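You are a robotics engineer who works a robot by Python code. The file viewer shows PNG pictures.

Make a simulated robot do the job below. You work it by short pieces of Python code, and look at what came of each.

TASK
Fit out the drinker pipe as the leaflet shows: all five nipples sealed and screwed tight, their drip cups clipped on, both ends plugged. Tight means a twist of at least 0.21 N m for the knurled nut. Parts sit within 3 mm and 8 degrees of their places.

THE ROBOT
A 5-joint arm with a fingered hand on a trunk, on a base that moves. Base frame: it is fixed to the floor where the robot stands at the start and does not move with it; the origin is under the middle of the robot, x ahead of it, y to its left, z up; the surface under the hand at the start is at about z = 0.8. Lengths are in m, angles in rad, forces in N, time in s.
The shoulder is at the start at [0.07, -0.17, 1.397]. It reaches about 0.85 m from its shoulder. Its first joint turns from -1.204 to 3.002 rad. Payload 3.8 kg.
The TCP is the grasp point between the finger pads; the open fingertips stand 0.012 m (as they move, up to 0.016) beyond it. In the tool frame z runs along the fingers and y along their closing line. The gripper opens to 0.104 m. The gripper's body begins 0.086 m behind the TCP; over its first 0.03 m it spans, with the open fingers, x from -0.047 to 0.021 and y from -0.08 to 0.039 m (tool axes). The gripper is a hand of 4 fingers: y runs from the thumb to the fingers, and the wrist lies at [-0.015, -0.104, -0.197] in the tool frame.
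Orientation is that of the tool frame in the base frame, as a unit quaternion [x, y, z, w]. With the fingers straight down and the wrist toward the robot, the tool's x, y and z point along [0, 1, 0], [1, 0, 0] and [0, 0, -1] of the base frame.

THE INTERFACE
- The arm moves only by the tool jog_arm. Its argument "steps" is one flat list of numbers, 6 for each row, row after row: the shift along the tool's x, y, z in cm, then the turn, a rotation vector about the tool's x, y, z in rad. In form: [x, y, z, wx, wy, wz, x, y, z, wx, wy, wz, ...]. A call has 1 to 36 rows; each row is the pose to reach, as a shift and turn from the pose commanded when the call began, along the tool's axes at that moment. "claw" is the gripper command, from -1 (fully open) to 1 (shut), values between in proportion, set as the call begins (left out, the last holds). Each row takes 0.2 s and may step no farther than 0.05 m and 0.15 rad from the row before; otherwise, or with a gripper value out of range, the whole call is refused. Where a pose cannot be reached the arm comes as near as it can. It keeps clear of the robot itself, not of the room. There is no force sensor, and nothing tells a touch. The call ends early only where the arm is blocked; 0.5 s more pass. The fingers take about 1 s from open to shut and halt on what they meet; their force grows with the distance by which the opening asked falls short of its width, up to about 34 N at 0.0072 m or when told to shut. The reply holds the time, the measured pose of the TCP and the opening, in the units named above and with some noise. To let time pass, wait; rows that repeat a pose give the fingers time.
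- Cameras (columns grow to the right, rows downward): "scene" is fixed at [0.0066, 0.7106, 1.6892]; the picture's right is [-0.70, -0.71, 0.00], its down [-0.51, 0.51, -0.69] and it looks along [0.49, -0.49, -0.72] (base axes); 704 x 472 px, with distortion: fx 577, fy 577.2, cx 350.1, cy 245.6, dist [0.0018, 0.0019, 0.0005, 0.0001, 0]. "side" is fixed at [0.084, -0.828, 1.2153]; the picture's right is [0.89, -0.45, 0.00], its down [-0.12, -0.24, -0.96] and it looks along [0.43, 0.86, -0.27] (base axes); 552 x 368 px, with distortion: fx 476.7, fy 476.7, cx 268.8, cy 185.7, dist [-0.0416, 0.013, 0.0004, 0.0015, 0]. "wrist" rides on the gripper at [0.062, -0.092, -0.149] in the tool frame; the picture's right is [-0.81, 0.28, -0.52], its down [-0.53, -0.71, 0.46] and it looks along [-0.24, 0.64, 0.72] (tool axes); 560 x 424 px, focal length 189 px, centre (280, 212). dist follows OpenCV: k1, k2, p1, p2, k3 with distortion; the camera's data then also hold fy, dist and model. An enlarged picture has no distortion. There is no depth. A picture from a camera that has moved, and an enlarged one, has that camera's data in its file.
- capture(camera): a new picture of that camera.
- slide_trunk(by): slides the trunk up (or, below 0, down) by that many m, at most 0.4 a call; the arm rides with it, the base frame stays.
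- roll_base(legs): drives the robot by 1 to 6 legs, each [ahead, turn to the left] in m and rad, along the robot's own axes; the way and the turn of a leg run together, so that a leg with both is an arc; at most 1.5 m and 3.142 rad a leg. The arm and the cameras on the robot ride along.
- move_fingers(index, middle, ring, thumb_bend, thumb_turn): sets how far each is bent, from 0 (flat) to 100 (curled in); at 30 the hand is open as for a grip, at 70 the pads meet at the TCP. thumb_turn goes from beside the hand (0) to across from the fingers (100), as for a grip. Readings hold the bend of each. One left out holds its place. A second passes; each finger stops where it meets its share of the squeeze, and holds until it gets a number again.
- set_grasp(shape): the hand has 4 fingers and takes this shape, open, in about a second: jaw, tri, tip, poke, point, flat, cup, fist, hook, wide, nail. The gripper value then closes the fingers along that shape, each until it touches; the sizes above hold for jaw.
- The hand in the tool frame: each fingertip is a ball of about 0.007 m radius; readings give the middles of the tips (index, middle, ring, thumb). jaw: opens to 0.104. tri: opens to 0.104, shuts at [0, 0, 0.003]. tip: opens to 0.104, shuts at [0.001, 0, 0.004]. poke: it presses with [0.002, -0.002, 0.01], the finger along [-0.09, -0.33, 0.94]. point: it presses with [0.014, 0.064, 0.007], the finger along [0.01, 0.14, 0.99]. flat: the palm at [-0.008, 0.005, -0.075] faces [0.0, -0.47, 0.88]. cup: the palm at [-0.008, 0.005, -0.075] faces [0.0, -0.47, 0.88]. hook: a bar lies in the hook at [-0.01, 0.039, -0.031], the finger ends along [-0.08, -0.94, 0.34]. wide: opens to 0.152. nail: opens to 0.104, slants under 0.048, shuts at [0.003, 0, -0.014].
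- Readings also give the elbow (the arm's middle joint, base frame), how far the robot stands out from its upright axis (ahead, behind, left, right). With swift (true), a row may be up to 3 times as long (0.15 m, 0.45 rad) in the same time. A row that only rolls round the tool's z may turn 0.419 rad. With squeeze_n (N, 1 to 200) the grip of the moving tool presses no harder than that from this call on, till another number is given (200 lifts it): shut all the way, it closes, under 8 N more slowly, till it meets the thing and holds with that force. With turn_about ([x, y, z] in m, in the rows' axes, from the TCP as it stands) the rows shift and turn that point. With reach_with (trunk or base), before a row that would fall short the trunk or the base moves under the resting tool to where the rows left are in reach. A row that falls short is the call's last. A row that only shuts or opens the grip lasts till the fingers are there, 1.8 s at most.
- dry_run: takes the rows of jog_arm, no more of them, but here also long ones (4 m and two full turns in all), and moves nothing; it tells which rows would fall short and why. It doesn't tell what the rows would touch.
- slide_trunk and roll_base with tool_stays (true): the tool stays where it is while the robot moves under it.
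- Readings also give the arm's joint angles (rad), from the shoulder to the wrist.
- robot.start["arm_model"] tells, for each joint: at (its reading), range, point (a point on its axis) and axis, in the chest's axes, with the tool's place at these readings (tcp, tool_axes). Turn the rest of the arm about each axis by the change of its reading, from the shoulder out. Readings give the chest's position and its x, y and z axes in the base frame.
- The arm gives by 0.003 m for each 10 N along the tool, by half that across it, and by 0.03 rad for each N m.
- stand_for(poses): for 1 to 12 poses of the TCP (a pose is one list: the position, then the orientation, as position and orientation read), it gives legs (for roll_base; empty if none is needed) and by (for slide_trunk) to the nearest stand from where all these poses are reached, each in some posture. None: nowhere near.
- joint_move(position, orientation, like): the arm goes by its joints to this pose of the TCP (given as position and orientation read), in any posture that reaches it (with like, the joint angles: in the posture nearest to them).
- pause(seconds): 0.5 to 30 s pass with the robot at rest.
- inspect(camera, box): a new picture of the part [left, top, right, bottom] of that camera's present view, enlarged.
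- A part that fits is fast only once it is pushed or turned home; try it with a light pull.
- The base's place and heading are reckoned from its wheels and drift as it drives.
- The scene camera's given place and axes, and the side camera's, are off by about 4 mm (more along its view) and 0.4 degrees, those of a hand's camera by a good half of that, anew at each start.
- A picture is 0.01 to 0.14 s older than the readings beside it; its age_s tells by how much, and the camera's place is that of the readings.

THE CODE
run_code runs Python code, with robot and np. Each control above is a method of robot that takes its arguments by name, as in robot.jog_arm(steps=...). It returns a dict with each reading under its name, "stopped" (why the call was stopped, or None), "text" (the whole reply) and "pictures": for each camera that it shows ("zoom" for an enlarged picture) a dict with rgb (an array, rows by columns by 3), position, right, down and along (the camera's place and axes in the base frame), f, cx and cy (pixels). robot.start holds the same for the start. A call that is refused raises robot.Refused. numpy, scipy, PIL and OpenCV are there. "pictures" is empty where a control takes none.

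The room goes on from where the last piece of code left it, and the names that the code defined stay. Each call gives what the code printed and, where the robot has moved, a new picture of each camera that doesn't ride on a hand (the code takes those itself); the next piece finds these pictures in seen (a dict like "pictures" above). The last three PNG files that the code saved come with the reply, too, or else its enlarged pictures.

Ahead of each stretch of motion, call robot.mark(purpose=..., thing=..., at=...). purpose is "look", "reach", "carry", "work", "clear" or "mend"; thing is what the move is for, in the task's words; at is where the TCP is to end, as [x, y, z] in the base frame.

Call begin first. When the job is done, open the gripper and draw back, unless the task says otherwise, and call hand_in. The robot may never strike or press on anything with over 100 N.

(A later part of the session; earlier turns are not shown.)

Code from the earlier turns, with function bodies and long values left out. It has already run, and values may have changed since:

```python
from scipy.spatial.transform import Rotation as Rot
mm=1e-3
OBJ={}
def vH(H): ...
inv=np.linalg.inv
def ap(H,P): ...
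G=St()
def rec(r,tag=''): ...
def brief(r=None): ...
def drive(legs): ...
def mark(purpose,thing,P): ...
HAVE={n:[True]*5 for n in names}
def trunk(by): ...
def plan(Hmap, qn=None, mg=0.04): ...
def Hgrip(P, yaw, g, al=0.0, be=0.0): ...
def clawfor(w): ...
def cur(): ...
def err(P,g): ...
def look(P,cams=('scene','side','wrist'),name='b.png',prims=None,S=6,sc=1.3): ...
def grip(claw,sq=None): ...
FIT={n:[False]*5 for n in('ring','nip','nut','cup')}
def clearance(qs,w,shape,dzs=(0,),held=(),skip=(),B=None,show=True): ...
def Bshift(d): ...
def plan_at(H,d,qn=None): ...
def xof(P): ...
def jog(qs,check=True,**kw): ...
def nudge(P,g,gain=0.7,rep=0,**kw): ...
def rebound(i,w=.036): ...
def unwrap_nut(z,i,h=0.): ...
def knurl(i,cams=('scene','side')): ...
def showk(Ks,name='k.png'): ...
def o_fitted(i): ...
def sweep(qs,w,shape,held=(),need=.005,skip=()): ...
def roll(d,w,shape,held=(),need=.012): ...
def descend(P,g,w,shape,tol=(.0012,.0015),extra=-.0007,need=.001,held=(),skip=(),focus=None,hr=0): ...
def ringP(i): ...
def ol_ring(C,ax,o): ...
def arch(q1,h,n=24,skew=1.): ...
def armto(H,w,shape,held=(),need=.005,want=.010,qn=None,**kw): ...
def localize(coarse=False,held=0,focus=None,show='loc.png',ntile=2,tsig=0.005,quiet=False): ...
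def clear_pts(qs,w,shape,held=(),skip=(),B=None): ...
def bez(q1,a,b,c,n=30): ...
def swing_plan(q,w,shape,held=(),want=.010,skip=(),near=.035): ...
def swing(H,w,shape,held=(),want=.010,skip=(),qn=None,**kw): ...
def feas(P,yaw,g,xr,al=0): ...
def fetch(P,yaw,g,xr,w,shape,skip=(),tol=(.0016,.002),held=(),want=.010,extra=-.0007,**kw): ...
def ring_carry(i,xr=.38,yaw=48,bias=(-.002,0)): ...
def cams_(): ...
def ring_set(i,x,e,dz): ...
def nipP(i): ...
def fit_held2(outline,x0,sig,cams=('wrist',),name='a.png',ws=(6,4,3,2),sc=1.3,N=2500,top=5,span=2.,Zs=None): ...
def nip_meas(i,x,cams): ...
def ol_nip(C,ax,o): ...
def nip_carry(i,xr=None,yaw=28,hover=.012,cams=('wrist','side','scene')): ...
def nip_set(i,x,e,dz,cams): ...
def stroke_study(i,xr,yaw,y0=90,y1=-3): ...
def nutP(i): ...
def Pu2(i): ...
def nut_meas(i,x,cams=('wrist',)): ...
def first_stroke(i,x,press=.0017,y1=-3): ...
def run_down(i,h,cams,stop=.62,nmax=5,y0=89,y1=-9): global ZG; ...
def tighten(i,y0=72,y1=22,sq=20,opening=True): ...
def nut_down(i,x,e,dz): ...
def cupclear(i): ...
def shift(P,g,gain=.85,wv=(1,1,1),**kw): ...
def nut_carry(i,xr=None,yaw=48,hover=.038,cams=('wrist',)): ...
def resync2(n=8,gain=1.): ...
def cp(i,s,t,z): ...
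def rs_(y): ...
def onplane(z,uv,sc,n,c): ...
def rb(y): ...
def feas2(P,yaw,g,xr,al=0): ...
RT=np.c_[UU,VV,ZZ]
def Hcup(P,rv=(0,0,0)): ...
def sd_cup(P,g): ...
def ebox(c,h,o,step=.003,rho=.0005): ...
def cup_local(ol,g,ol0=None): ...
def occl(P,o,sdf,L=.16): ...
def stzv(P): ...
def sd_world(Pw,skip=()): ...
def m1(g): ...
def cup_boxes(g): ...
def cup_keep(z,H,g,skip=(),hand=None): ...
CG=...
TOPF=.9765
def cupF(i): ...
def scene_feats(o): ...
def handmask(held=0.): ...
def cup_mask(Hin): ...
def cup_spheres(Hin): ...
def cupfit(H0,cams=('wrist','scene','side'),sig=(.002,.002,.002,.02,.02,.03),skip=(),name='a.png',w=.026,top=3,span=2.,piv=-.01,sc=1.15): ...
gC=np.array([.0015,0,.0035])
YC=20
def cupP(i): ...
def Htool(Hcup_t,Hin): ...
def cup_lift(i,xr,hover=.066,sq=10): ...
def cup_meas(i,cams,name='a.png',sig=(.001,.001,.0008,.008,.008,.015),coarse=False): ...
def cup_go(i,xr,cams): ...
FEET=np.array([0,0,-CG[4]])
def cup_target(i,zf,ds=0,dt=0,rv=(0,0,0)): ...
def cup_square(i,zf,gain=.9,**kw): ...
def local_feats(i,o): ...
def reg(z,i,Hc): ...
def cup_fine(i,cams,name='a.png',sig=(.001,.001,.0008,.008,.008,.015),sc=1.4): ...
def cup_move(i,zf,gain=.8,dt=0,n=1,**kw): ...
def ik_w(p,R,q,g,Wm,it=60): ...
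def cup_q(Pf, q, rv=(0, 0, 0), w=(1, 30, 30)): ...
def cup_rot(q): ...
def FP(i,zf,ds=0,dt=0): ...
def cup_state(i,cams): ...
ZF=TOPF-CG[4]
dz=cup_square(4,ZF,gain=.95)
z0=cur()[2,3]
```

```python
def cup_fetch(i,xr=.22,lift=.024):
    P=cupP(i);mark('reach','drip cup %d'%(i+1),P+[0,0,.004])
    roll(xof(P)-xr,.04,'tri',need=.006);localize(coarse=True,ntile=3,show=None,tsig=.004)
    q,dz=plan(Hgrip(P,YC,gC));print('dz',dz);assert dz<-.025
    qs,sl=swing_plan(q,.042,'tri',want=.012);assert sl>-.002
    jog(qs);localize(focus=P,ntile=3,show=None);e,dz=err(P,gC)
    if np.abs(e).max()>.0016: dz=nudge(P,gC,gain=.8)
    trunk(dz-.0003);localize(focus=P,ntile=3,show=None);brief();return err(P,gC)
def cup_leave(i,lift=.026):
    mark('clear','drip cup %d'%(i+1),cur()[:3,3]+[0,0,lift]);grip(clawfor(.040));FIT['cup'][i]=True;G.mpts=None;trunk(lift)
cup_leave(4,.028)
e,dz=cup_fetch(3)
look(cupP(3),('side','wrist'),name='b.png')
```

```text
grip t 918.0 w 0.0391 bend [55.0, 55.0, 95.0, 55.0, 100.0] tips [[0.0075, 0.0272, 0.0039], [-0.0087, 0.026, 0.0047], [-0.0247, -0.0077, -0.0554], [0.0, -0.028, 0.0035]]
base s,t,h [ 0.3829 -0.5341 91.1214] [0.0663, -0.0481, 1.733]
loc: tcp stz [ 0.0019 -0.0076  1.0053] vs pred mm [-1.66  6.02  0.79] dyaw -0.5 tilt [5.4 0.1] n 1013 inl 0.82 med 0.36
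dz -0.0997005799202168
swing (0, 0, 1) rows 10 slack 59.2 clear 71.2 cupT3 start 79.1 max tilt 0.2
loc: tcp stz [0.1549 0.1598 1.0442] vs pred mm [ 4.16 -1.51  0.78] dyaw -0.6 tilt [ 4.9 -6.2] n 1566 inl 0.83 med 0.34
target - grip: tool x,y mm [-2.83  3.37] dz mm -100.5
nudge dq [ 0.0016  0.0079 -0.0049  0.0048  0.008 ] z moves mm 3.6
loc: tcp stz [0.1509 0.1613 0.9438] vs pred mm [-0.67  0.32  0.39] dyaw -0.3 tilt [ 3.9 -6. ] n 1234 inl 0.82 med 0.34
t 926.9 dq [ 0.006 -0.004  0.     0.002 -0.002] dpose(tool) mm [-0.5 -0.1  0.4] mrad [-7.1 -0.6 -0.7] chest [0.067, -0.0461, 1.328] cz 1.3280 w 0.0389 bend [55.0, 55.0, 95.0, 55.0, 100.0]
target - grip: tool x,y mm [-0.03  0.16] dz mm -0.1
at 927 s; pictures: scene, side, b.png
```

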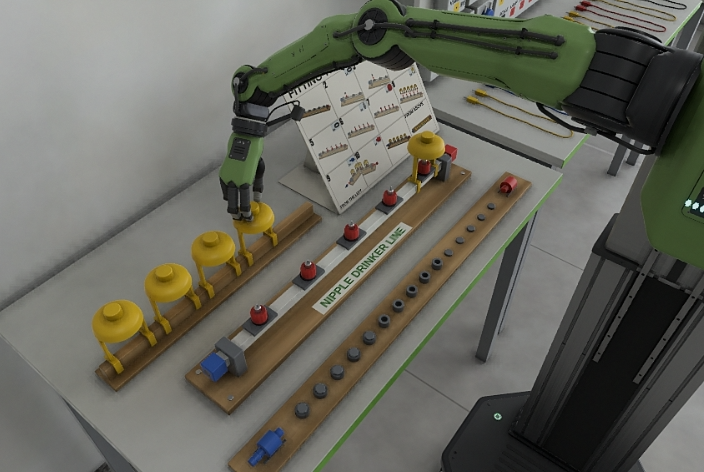

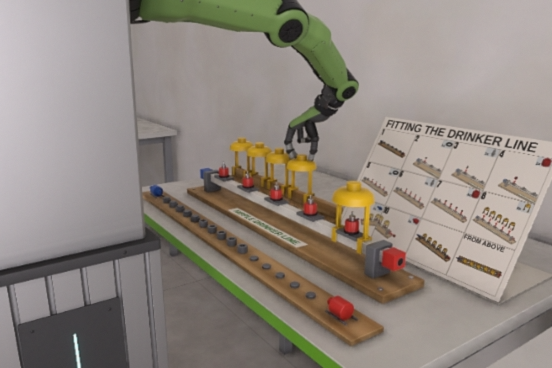

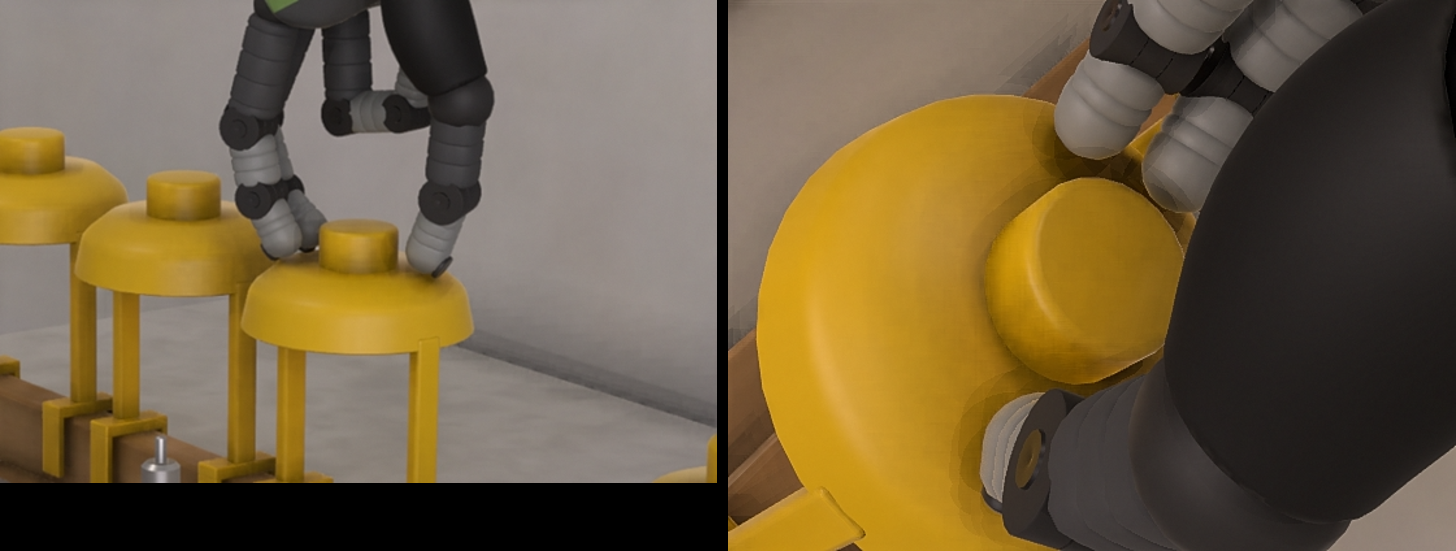

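```python
TILT=np.radians([-7.5,0,0]);ZH=.8790
def cup_hoverH(i,Hin): return Htool(cup_target(i,ZH,dt=.0016,rv=TILT),Hin)
def cup_lift(i,xr,up=.052,sq=10):
    H0=cur();grip(1,sq);HAVE['cup'][i]=False;Hin=inv(H0)@Hcup(OBJ['cup'][i]);G.Hin=Hin;cup_mask(Hin)
    mark('carry','drip cup %d'%(i+1),Htool(Hcup(cupF(i)),Hin)[:3,3])
    d=xof(cupF(i))-xr;q,dz=plan_at(cup_hoverH(i,Hin),d);print('drive',d,'dz',dz,'chest',G.cz+dz+up);assert G.cz+dz+up<1.485
    trunk(dz+up);localize(ntile=3,show=None)
    Hc=cupfit(cur()@Hin,sig=(.0015,.0015,.001,.015,.015,.03),name='b.png');G.Hin=inv(cur())@Hc;cup_mask(G.Hin)
    print('in hand mm',np.round(G.Hin[:3,3]/mm,1));return Hc
def cup_go(i,xr,cams):
    Hs=cup_spheres(G.Hin);d=xof(cupF(i))-xr;q,dz=plan_at(cup_hoverH(i,G.Hin),d);print('drive',d,'above hover',-dz)
    qs,sl=swing_plan(q,.024,'tri',Hs,want=.014);assert sl>-.002
    c=min(clearance([q],.024,'tri',held=Hs,B=Bshift(d*k),show=False) for k in np.linspace(0,1,int(abs(d)/.006)+2));print('drive clearance',c);assert c>.007
    jog(qs);drive([[float(d),0]]);brief()
    return cup_meas(i,cams,coarse=True,sig=(.0015,.0015,.001,.012,.012,.02))
Hc=cup_lift(3,.37);Hc=cup_go(3,.37,('wrist','scene'))
```

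```text
grip t 928.0 w 0.0299 bend [58.0, 61.0, 95.0, 58.0, 100.0] tips [[0.0087, 0.0232, 0.0039], [-0.0093, 0.0179, 0.0045], [-0.0247, -0.0077, -0.0554], [-0.0007, -0.0251, 0.0031]]
drive -0.387136802761805 dz 0.07289679952025241 chest 1.4529003888204062
loc: tcp stz [0.1515 0.1613 1.0675] vs pred mm [ 0.66  0.03 -1.14] dyaw 0.4 tilt [ 5.7 -5.5] n 1601 inl 0.82 med 0.34
cup top [ 152.1  158.8 1069.4] rot s,t,z deg [-0.29  0.21 -2.9 ] feet [115.7  159.99 939.82] [187.61 156.35 939.56] n 449/451 inl 0.77
in hand mm [ 2.6  0.3 -1.9]
drive -0.3871937008338715 above hover 0.05728412713069002
swing (0.03, 0, 1) rows 9 slack 0.9 clear 14.9 cupT2 start 26.2 max tilt 7.2
drive clearance 0.016690827772644697
base s,t,h [ 0.7703 -0.5244 90.9967] [0.1276, -0.4234, 1.728]
t 935.2 dq [ 0.005 -0.008  0.004 -0.006 -0.011] dpose(tool) mm [-0.3  1.8 -0.2] mrad [-8.  -4.9 -3.2] chest [0.1282, -0.425, 1.453] cz 1.4529 w 0.0214 bend [62.0, 64.0, 100.0, 61.0, 100.0]
loc: tcp stz [0.3844 0.02   1.062 ] vs pred mm [-3.12  0.09 -0.69] dyaw 0.6 tilt [ 0.5 -7.2] n 951 inl 0.89 med 0.29
cup top [ 385.8   17.8 1063.6] rot s,t,z deg [-5.29  0.58 -0.11] feet [348.43   5.98 934.84] [420.42   5.81 934.11] n 270/274 inl 0.69
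at 935 s; pictures: scene, side, b.png, a.png
```

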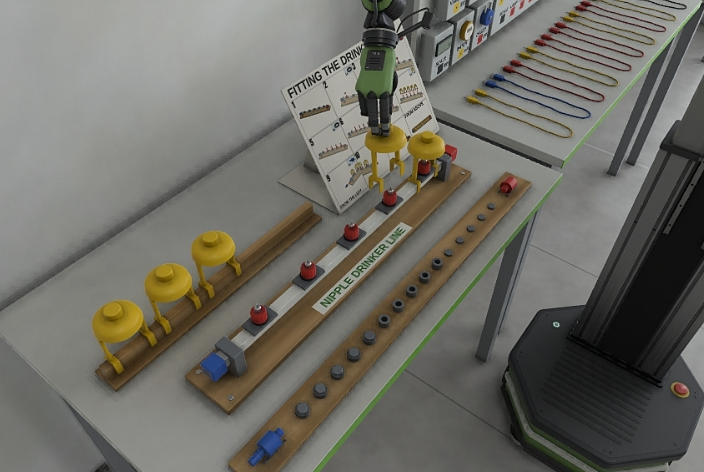

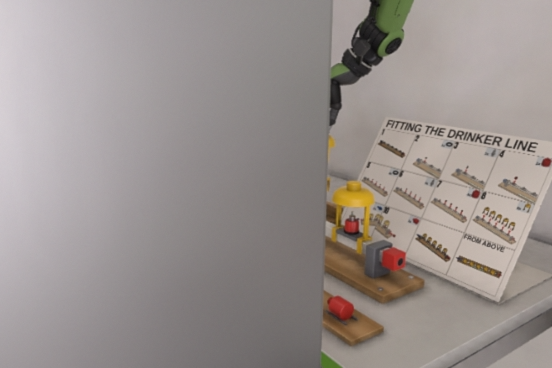

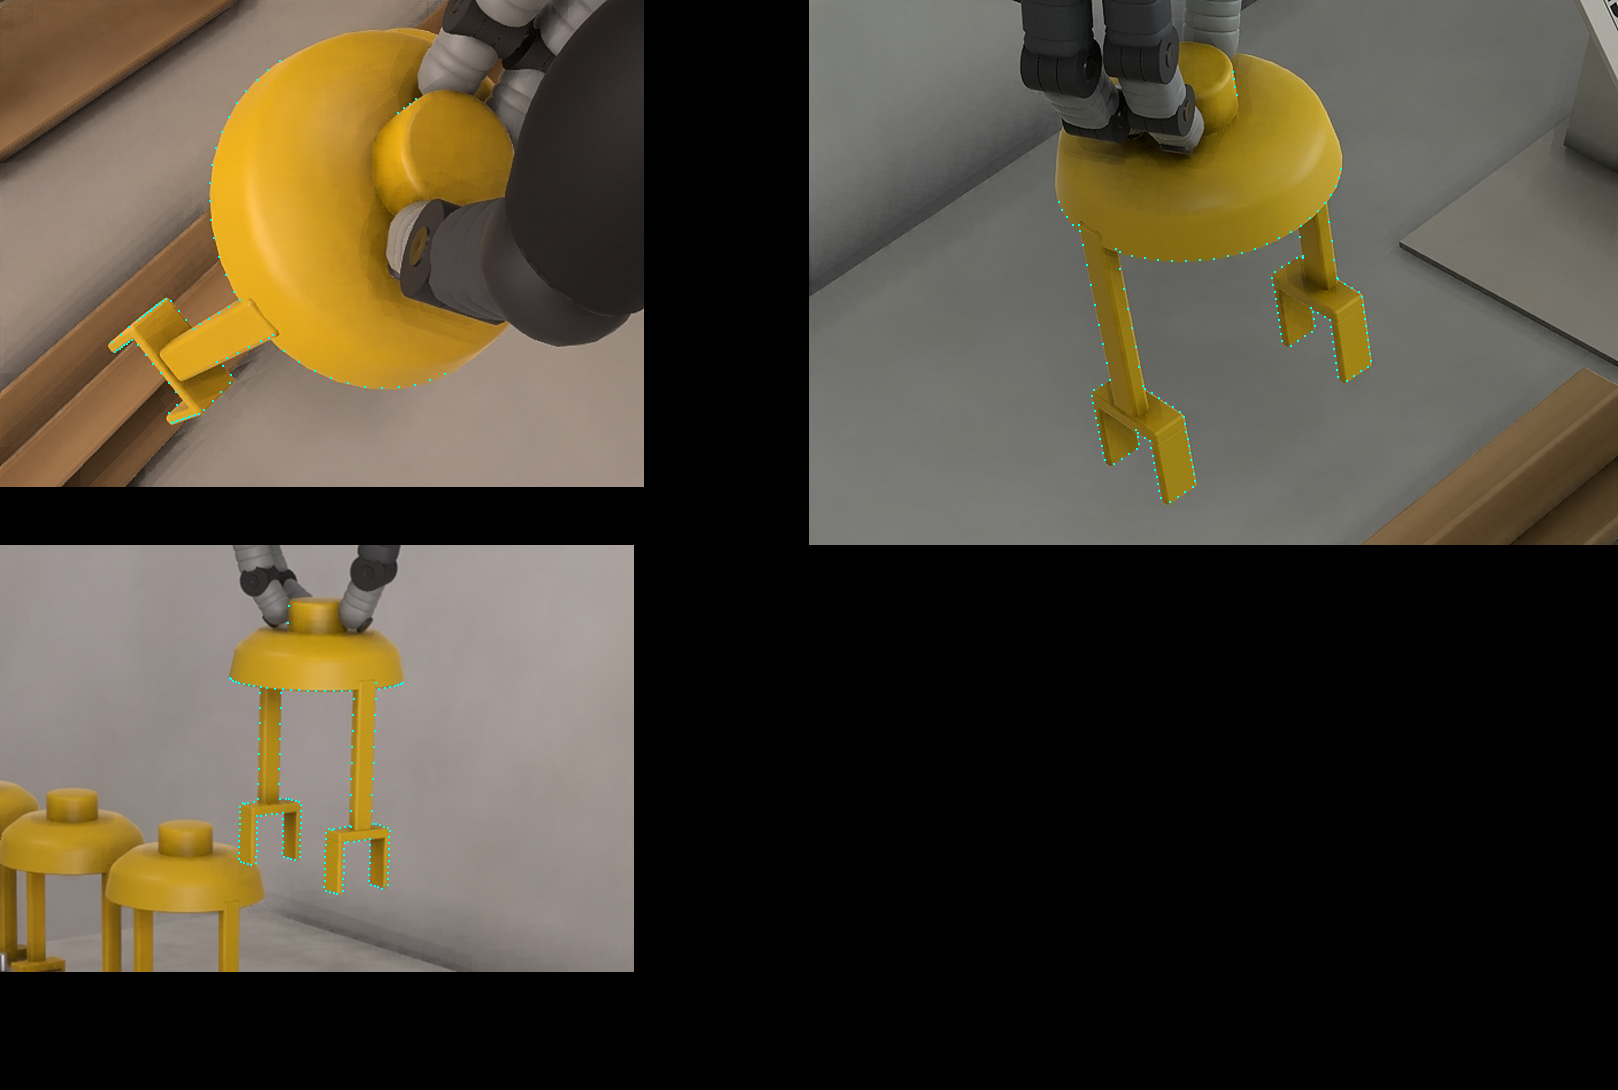

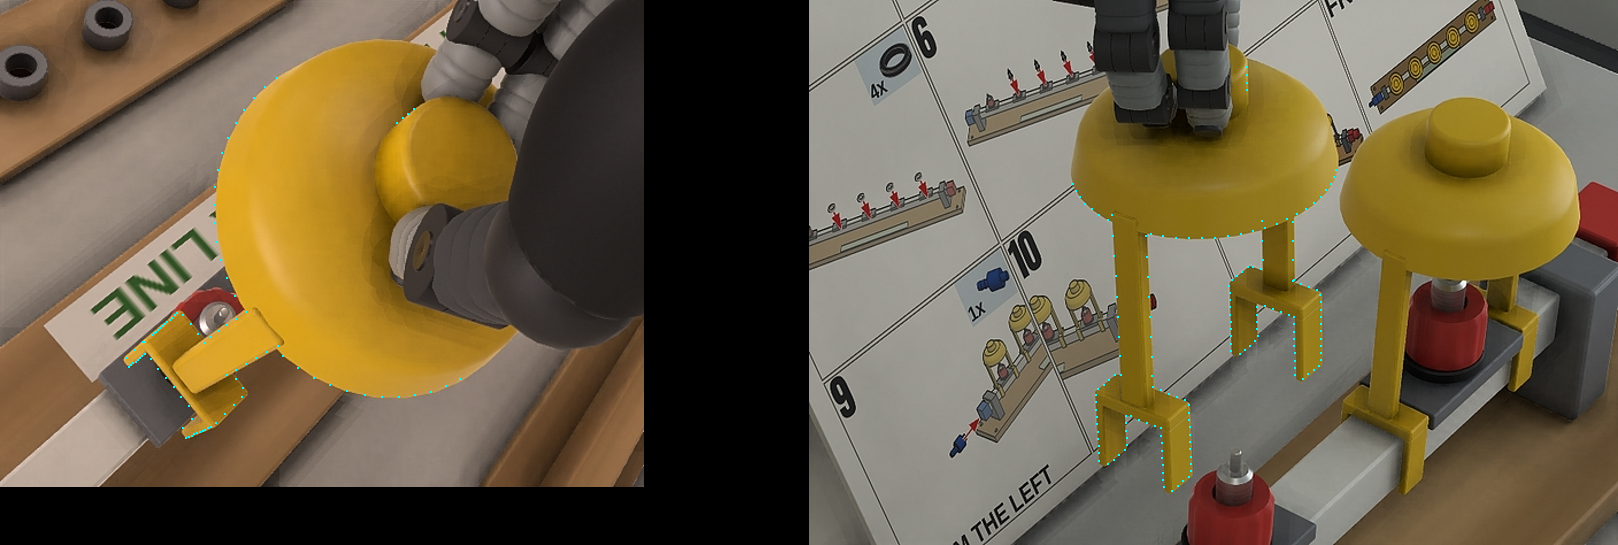

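```python
dz=cup_square(3,ZH,gain=.92,dt=.0016,rv=np.radians([-7,0,0]));trunk(dz-.0006)
Hc=cup_meas(3,('wrist','scene'),name=None);Hc=cup_fine(3,('wrist','scene'))
```

```text
dq [-0.0018 -0.0017 -0.0189  0.0426  0.0144] arm moves z by 3.1 trunk -0.0586
loc: tcp stz [0.3885 0.0194 1.0063] vs pred mm [ 0.27 -0.15  0.8 ] dyaw -2.4 tilt [-2.2 -8.7] n 883 inl 0.91 med 0.26
cup top [ 389.5   17.6 1007.5] rot s,t,z deg [-5.89  0.75 -0.63] feet [351.74   4.68 878.91] [423.73   3.85 878.  ] n 259/266 inl 0.78
 reg wrist [-0.3   1.44] px = 0.27 mm/px n 21 inl 0.71
 reg scene [0.13 0.14] px = 0.35 mm/px n 55 inl 0.95
fine: top [ 389.39   17.48 1007.66] rot [-5.86  0.78 -0.53] feet off [ -2.43   4.62 879.13] [ -2.44   3.9  878.19] n 233/244 inl 0.75
at 937 s; pictures: scene, side, a.png
```

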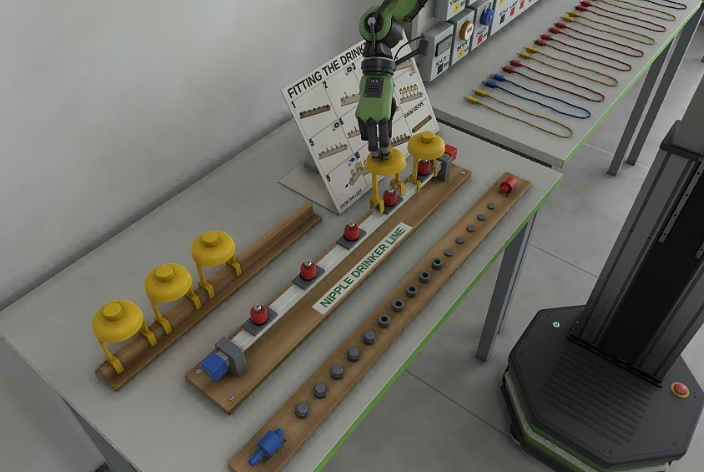

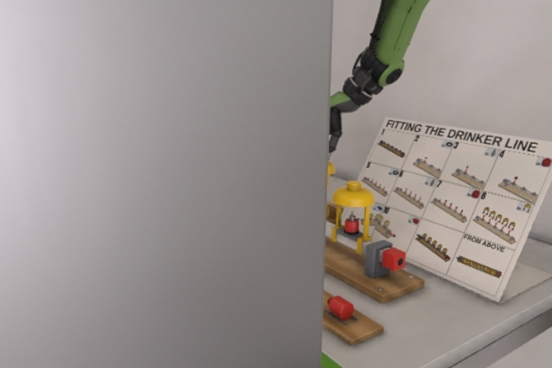

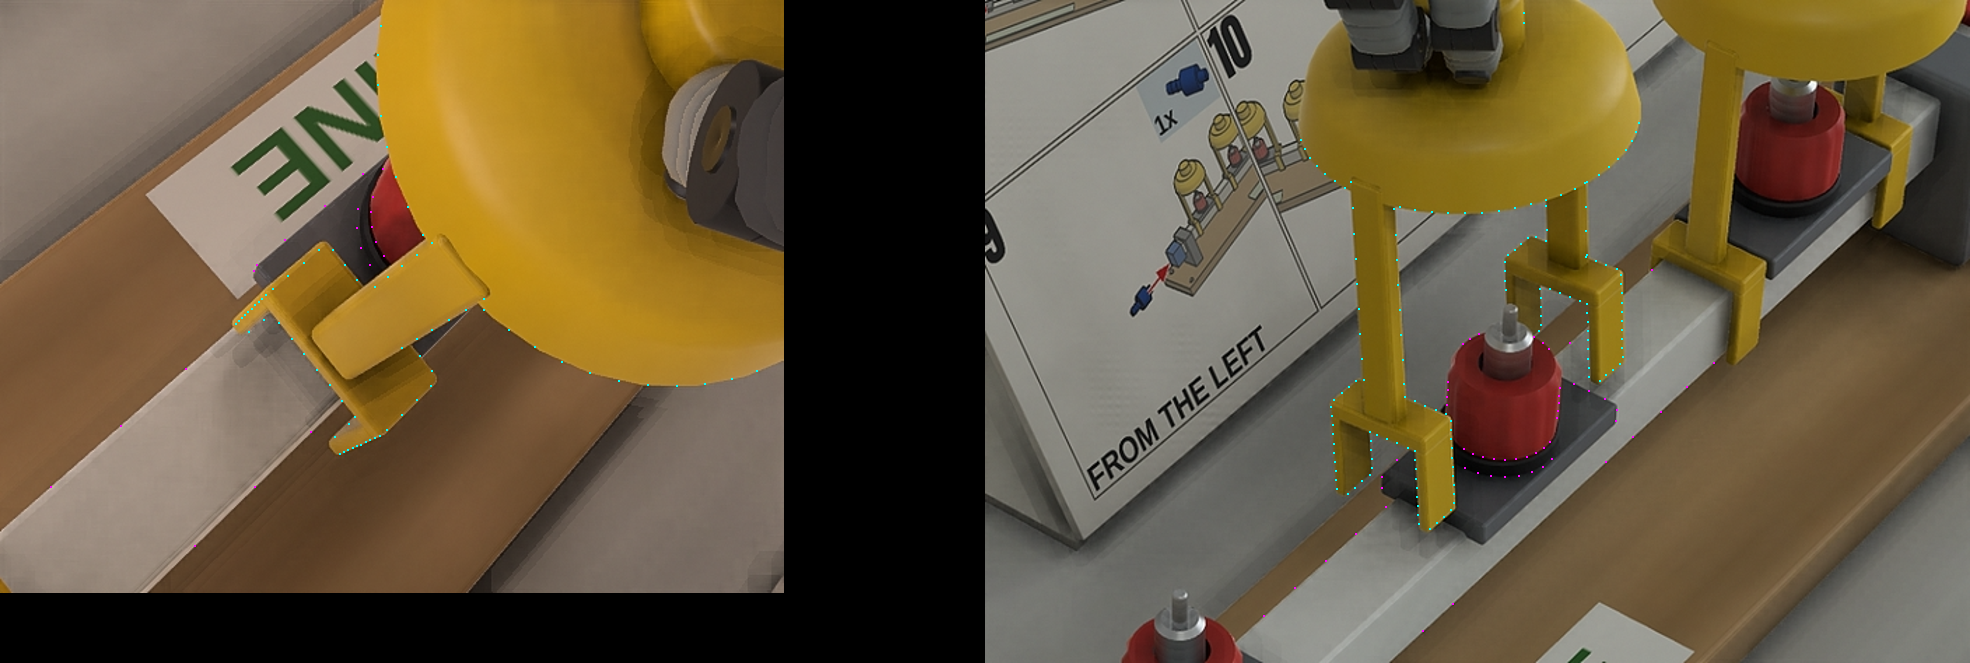

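```python
grip(1,20)
Hc=cup_meas(3,('wrist','scene'),name=None);Hc=cup_fine(3,('wrist','scene'));print(robot.capture(camera='side')['text'][:200])
r=robot.pause(seconds=1.0);print(r['time'])
Hc=cup_meas(3,('wrist','scene'),name=None);Hc=cup_fine(3,('wrist','scene'))
```

```text
grip t 937.8 w 0.0207 bend [62.0, 63.0, 100.0, 61.0, 100.0] tips [[0.0081, 0.017, 0.0041], [-0.0073, 0.0161, 0.0033], [-0.0256, -0.0042, -0.0649], [-0.0011, -0.0177, 0.0023]]
loc: tcp stz [0.3891 0.0195 1.006 ] vs pred mm [ 0.6   0.08 -0.31] dyaw -0.5 tilt [-2.4 -8.6] n 897 inl 0.90 med 0.26
cup top [ 390.    17.8 1007.5] rot s,t,z deg [-7.04 -0.15  1.79] feet [354.55   0.81 878.72] [426.51   3.07 878.76] n 245/260 inl 0.76
 reg wrist [-0.13  1.32] px = 0.27 mm/px n 20 inl 0.80
 reg scene [0.2  0.11] px = 0.35 mm/px n 48 inl 0.92
fine: top [ 389.79   17.81 1007.63] rot [-7.08 -0.1   1.8 ] feet off [  0.29   0.7  878.94] [  0.25   2.97 878.92] n 237/250 inl 0.76
taken
938.8
loc: tcp stz [0.3891 0.0196 1.0059] vs pred mm [-0.08  0.1  -0.05] dyaw -0.1 tilt [-2.3 -8.4] n 887 inl 0.89 med 0.26
cup top [ 390.    17.7 1007.4] rot s,t,z deg [-8.15 -0.98  2.46] feet [356.68  -2.24 878.49] [428.6    0.93 879.5 ] n 264/265 inl 0.86
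 reg wrist [-0.18  1.37] px = 0.27 mm/px n 18 inl 0.72
 reg scene [0.21 0.05] px = 0.35 mm/px n 45 inl 0.93
fine: top [ 389.86   17.72 1007.53] rot [-8.21 -0.99  2.47] feet off [  2.52  -2.33 878.68] [  2.44   0.85 879.69] n 251/252 inl 0.79
at 939 s; pictures: scene, side, a.png
```

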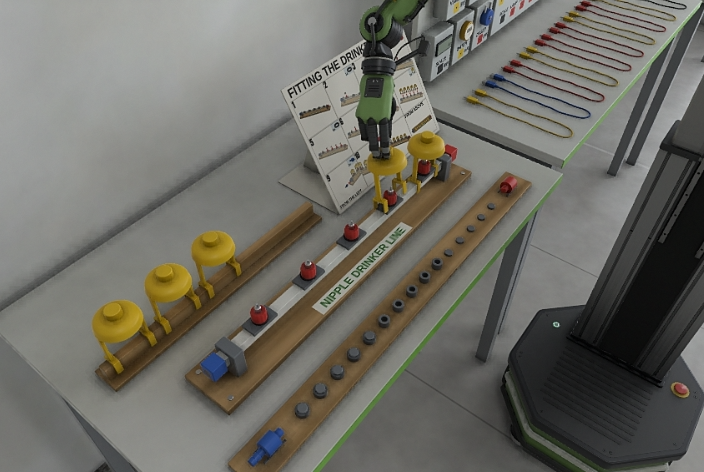

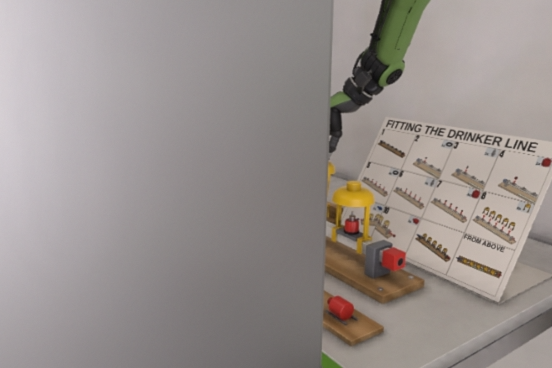

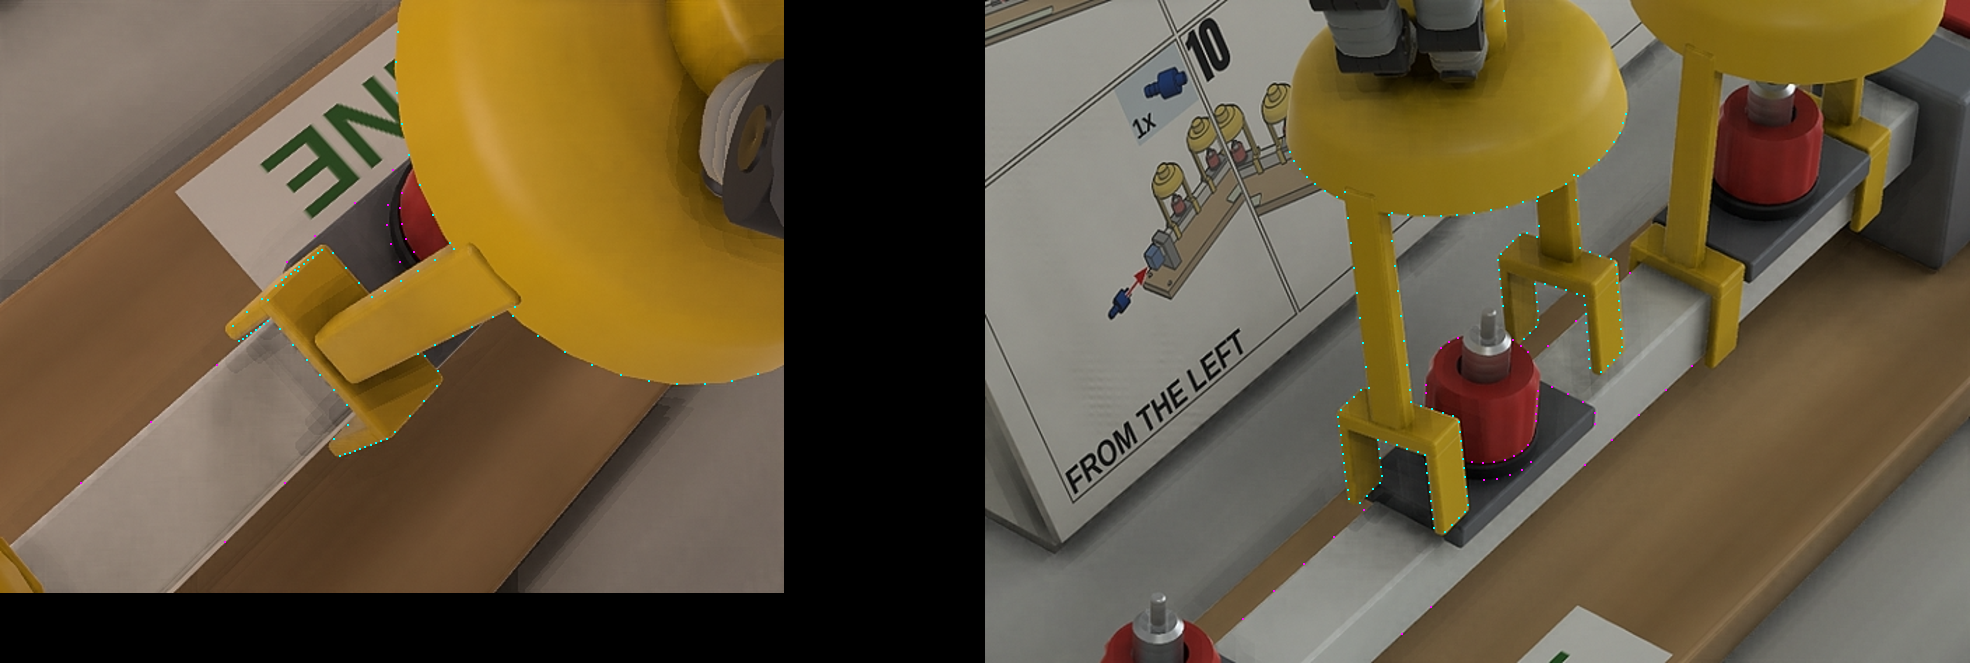

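```python
for k in range(2):
    r=rec(robot.pause(seconds=1.0));print(r['time'],r['grip_width'],r['fingertips'])
    Hc=cup_meas(3,('wrist','scene'),name=None);Hc=cup_fine(3,('wrist','scene'))
```

```text
939.8 0.0201 [[0.0089, 0.0165, 0.0044], [-0.0086, 0.0147, 0.004], [-0.0256, -0.0042, -0.0649], [-0.0002, -0.0185, 0.0025]]
loc: tcp stz [0.389  0.0197 1.0058] vs pred mm [-0.03  0.12 -0.1 ] dyaw 0.1 tilt [-1.8 -8.3] n 871 inl 0.89 med 0.26
cup top [ 390.3   17.3 1007.4] rot s,t,z deg [-8.29 -0.97  0.27] feet [356.53  -1.61 878.52] [428.52  -1.18 879.72] n 267/268 inl 0.80
 reg wrist [-0.29  1.45] px = 0.27 mm/px n 14 inl 0.71
 reg scene [ 0.36 -0.13] px = 0.35 mm/px n 47 inl 0.89
fine: top [ 390.12   17.33 1007.57] rot [-8.32 -0.98  0.29] feet off [  2.38  -1.65 878.66] [  2.37  -1.2  879.86] n 254/256 inl 0.74
940.8 0.0201 [[0.0089, 0.0165, 0.0044], [-0.0086, 0.0147, 0.004], [-0.0256, -0.0042, -0.0649], [-0.0002, -0.0185, 0.0025]]
loc: tcp stz [0.3891 0.0197 1.0058] vs pred mm [ 0.03 -0.   -0.03] dyaw 0.0 tilt [-1.7 -8.4] n 864 inl 0.89 med 0.26
cup top [ 390.3   17.3 1007.4] rot s,t,z deg [-8.31 -0.98  0.26] feet [356.57  -1.6  878.5 ] [428.56  -1.18 879.7 ] n 271/271 inl 0.80
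 reg wrist [-0.32  1.49] px = 0.27 mm/px n 14 inl 0.71
 reg scene [ 0.37 -0.14] px = 0.35 mm/px n 47 inl 0.89
fine: top [ 390.15   17.31 1007.56] rot [-8.31 -0.97  0.28] feet off [  2.39  -1.64 878.65] [  2.38  -1.2  879.84] n 253/256 inl 0.74
at 941 s; pictures: scene, side, a.png
```

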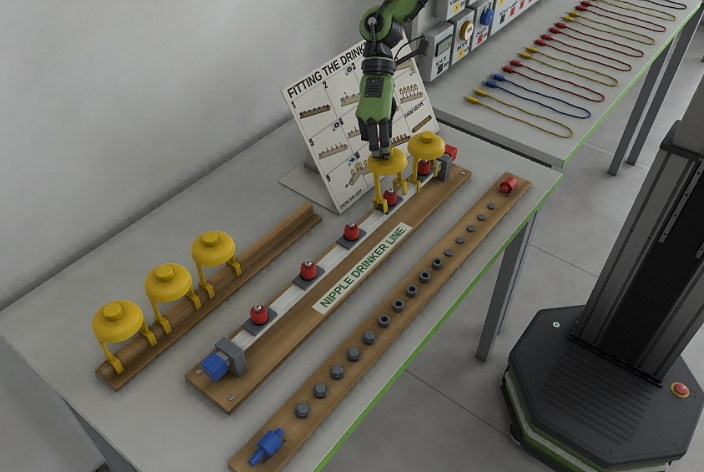

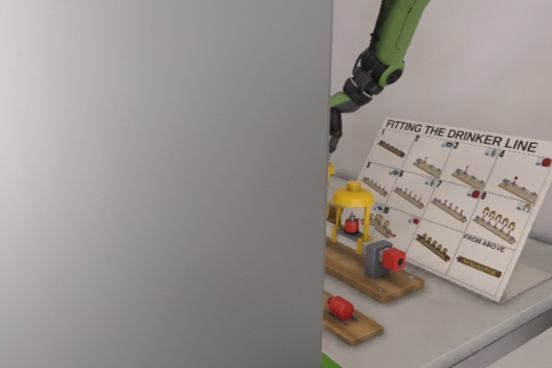

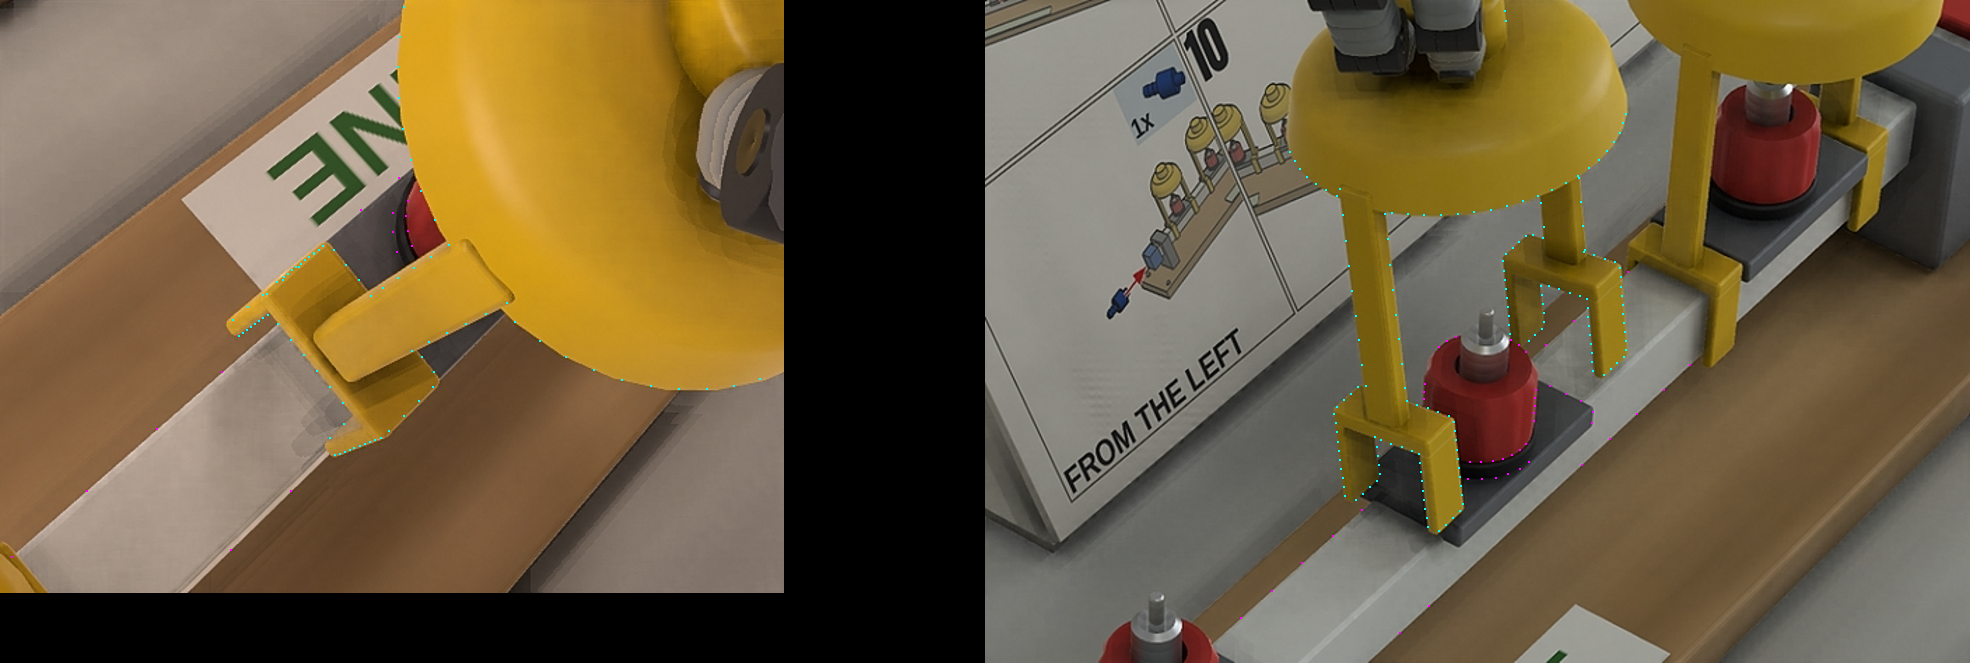

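```python
def cup_to(i,zf,dt,gain=.9,ds=0):
    Hn=cur()@G.Hin;Pn=ap(Hn,FEET);Pt=FP(i,zf,ds,dt);rv=Rot.from_matrix(RT.T@Hn[:3,:3]).as_rotvec()*[1,1-gain,1-gain]
    q=cup_q(Pn+(Pt-Pn)*[gain,gain,1],G.q,rv=rv);q=cup_q(Pn+(Pt-Pn)*[gain,gain,1],q,rv=[np.radians(cup_rot(q)[0]),rv[1],rv[2]]);return q
q=cup_to(3,.8785,.0016);print(np.round(q-G.q,4),cup_rot(q));jog([q])
Hc=cup_meas(3,('wrist','scene'),name=None);Hc=cup_fine(3,('wrist','scene'))
```

```text
[ 0.01   -0.0136 -0.0018 -0.0052 -0.0126] [-8.09 -0.1   0.03]
loc: tcp stz [0.389  0.022  1.0052] vs pred mm [ 0.07 -0.03  0.06] dyaw 6.1 tilt [ 1.2 -5.3] n 896 inl 0.90 med 0.24
cup top [ 390.2   19.6 1006.7] rot s,t,z deg [-8.24 -0.32  0.39] feet [355.     0.77 878.12] [427.     1.29 878.49] n 264/266 inl 0.79
 reg wrist [-0.33  1.17] px = 0.27 mm/px n 20 inl 0.80
 reg scene [0.05 0.3 ] px = 0.35 mm/px n 47 inl 0.91
fine: top [ 390.1    19.62 1006.87] rot [-8.25 -0.29  0.48] feet off [  0.82   0.69 878.36] [  0.82   1.32 878.68] n 246/250 inl 0.78
at 941 s; pictures: scene, side, a.png
```

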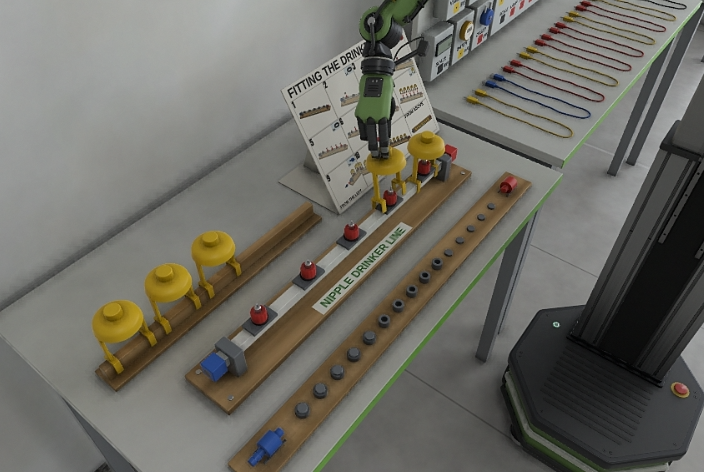

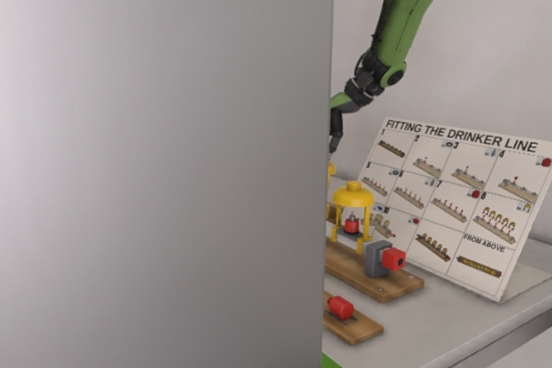

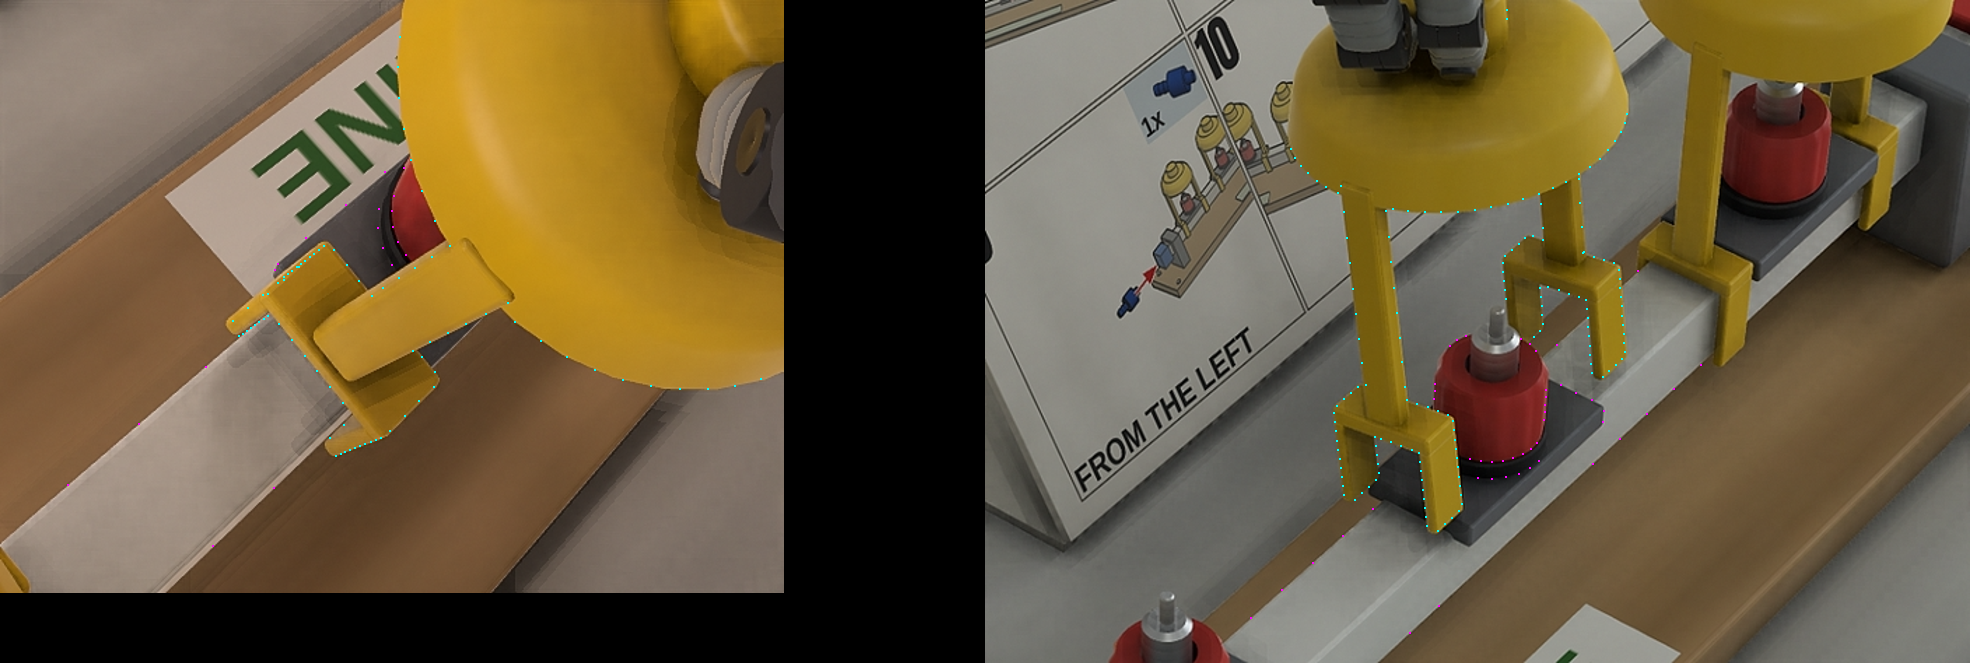

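```python
def cup_rows(i,pts,gain=1.):
    q=G.q;out=[]
    for zf,dt,ds in pts:
        q=cup_q(FP(i,zf,ds,dt),q);q=cup_q(FP(i,zf,ds,dt),q,rv=[np.radians(cup_rot(q)[0]),0,0]);out.append(q)
    print('lean',[float(cup_rot(q)[0]) for q in out]);return out
jog(cup_rows(3,[(.8782,.0017,-.0002),(.8745,.0017,-.0002),(.8714,.0017,-.0002)]))
Hc=cup_meas(3,('wrist','scene'),name=None);Hc=cup_fine(3,('wrist','scene'))
```

```text
lean [-8.31, -7.62, -7.02]
loc: tcp stz [0.3888 0.0198 0.9996] vs pred mm [ 0.11 -0.12  1.02] dyaw -3.5 tilt [-1.2 -8.2] n 921 inl 0.89 med 0.26
cup top [ 390.    17.6 1001.1] rot s,t,z deg [-6.88  0.12 -0.35] feet [353.7    2.28 872.43] [425.7    1.83 872.31] n 256/262 inl 0.82
 reg wrist [-0.14  1.33] px = 0.27 mm/px n 21 inl 0.81
 reg scene [0.18 0.13] px = 0.35 mm/px n 52 inl 0.88
fine: top [ 389.84   17.57 1001.3 ] rot [-6.88  0.11 -0.37] feet off [ -0.45   2.28 872.6 ] [ -0.45   1.8  872.49] n 242/246 inl 0.82
at 942 s; pictures: scene, side, a.png
```

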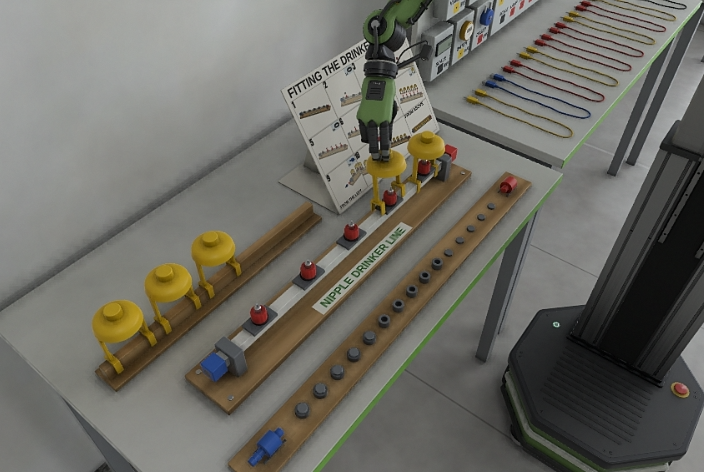

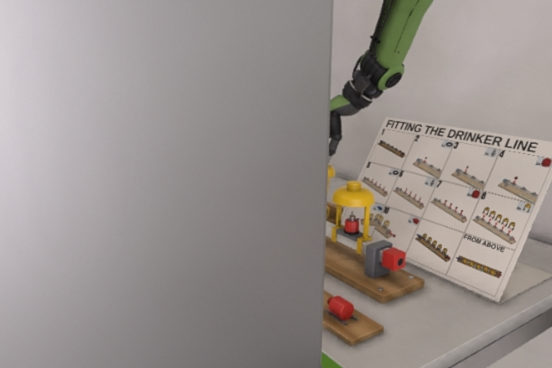

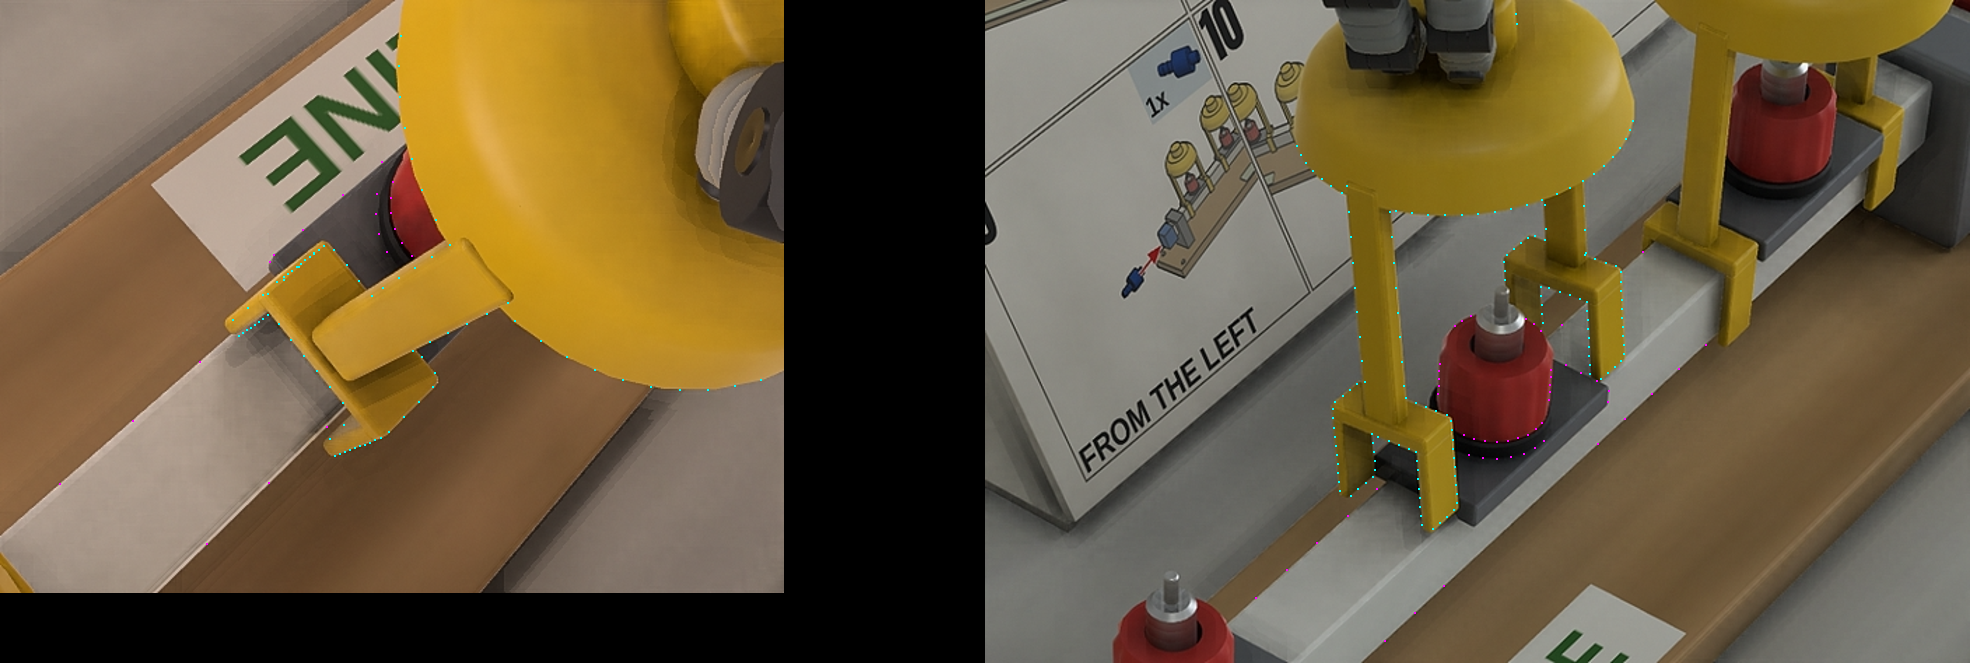

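```python
jog(cup_rows(3,[(.8709,.0015,0),(.8707,-.0003,0),(.8706,-.0015,0),(.8690,-.0015,0),(.8650,-.0009,0)]))
Hc=cup_state(3,('wrist','scene'))
```

```text
lean [-6.47, -6.64, -6.76, -6.44, -5.53]
loc: tcp stz [0.3887 0.0136 0.9919] vs pred mm [-0.27 -0.25 -0.46] dyaw 4.3 tilt [  3.4 -10.3] n 883 inl 0.88 med 0.26
cup top [389.9  11.1 993.2] rot s,t,z deg [-5.08  0.23  0.29] feet [353.45  -0.58 864.17] [425.45  -0.23 863.86] n 237/242 inl 0.78
 reg wrist [0.22 0.82] px = 0.26 mm/px n 18 inl 0.78
 reg scene [0.02 0.07] px = 0.35 mm/px n 55 inl 0.85
fine: top [389.9   11.05 993.27] rot [-5.06  0.26  0.33] feet off [ -0.65  -0.59 864.25] [ -0.65  -0.19 863.91] n 221/230 inl 0.82
moved in hand (mrad, mm) [12.4  1.9  1.4  0.2 -0.3 -0.4]
at 944 s; pictures: scene, side, a.png
```

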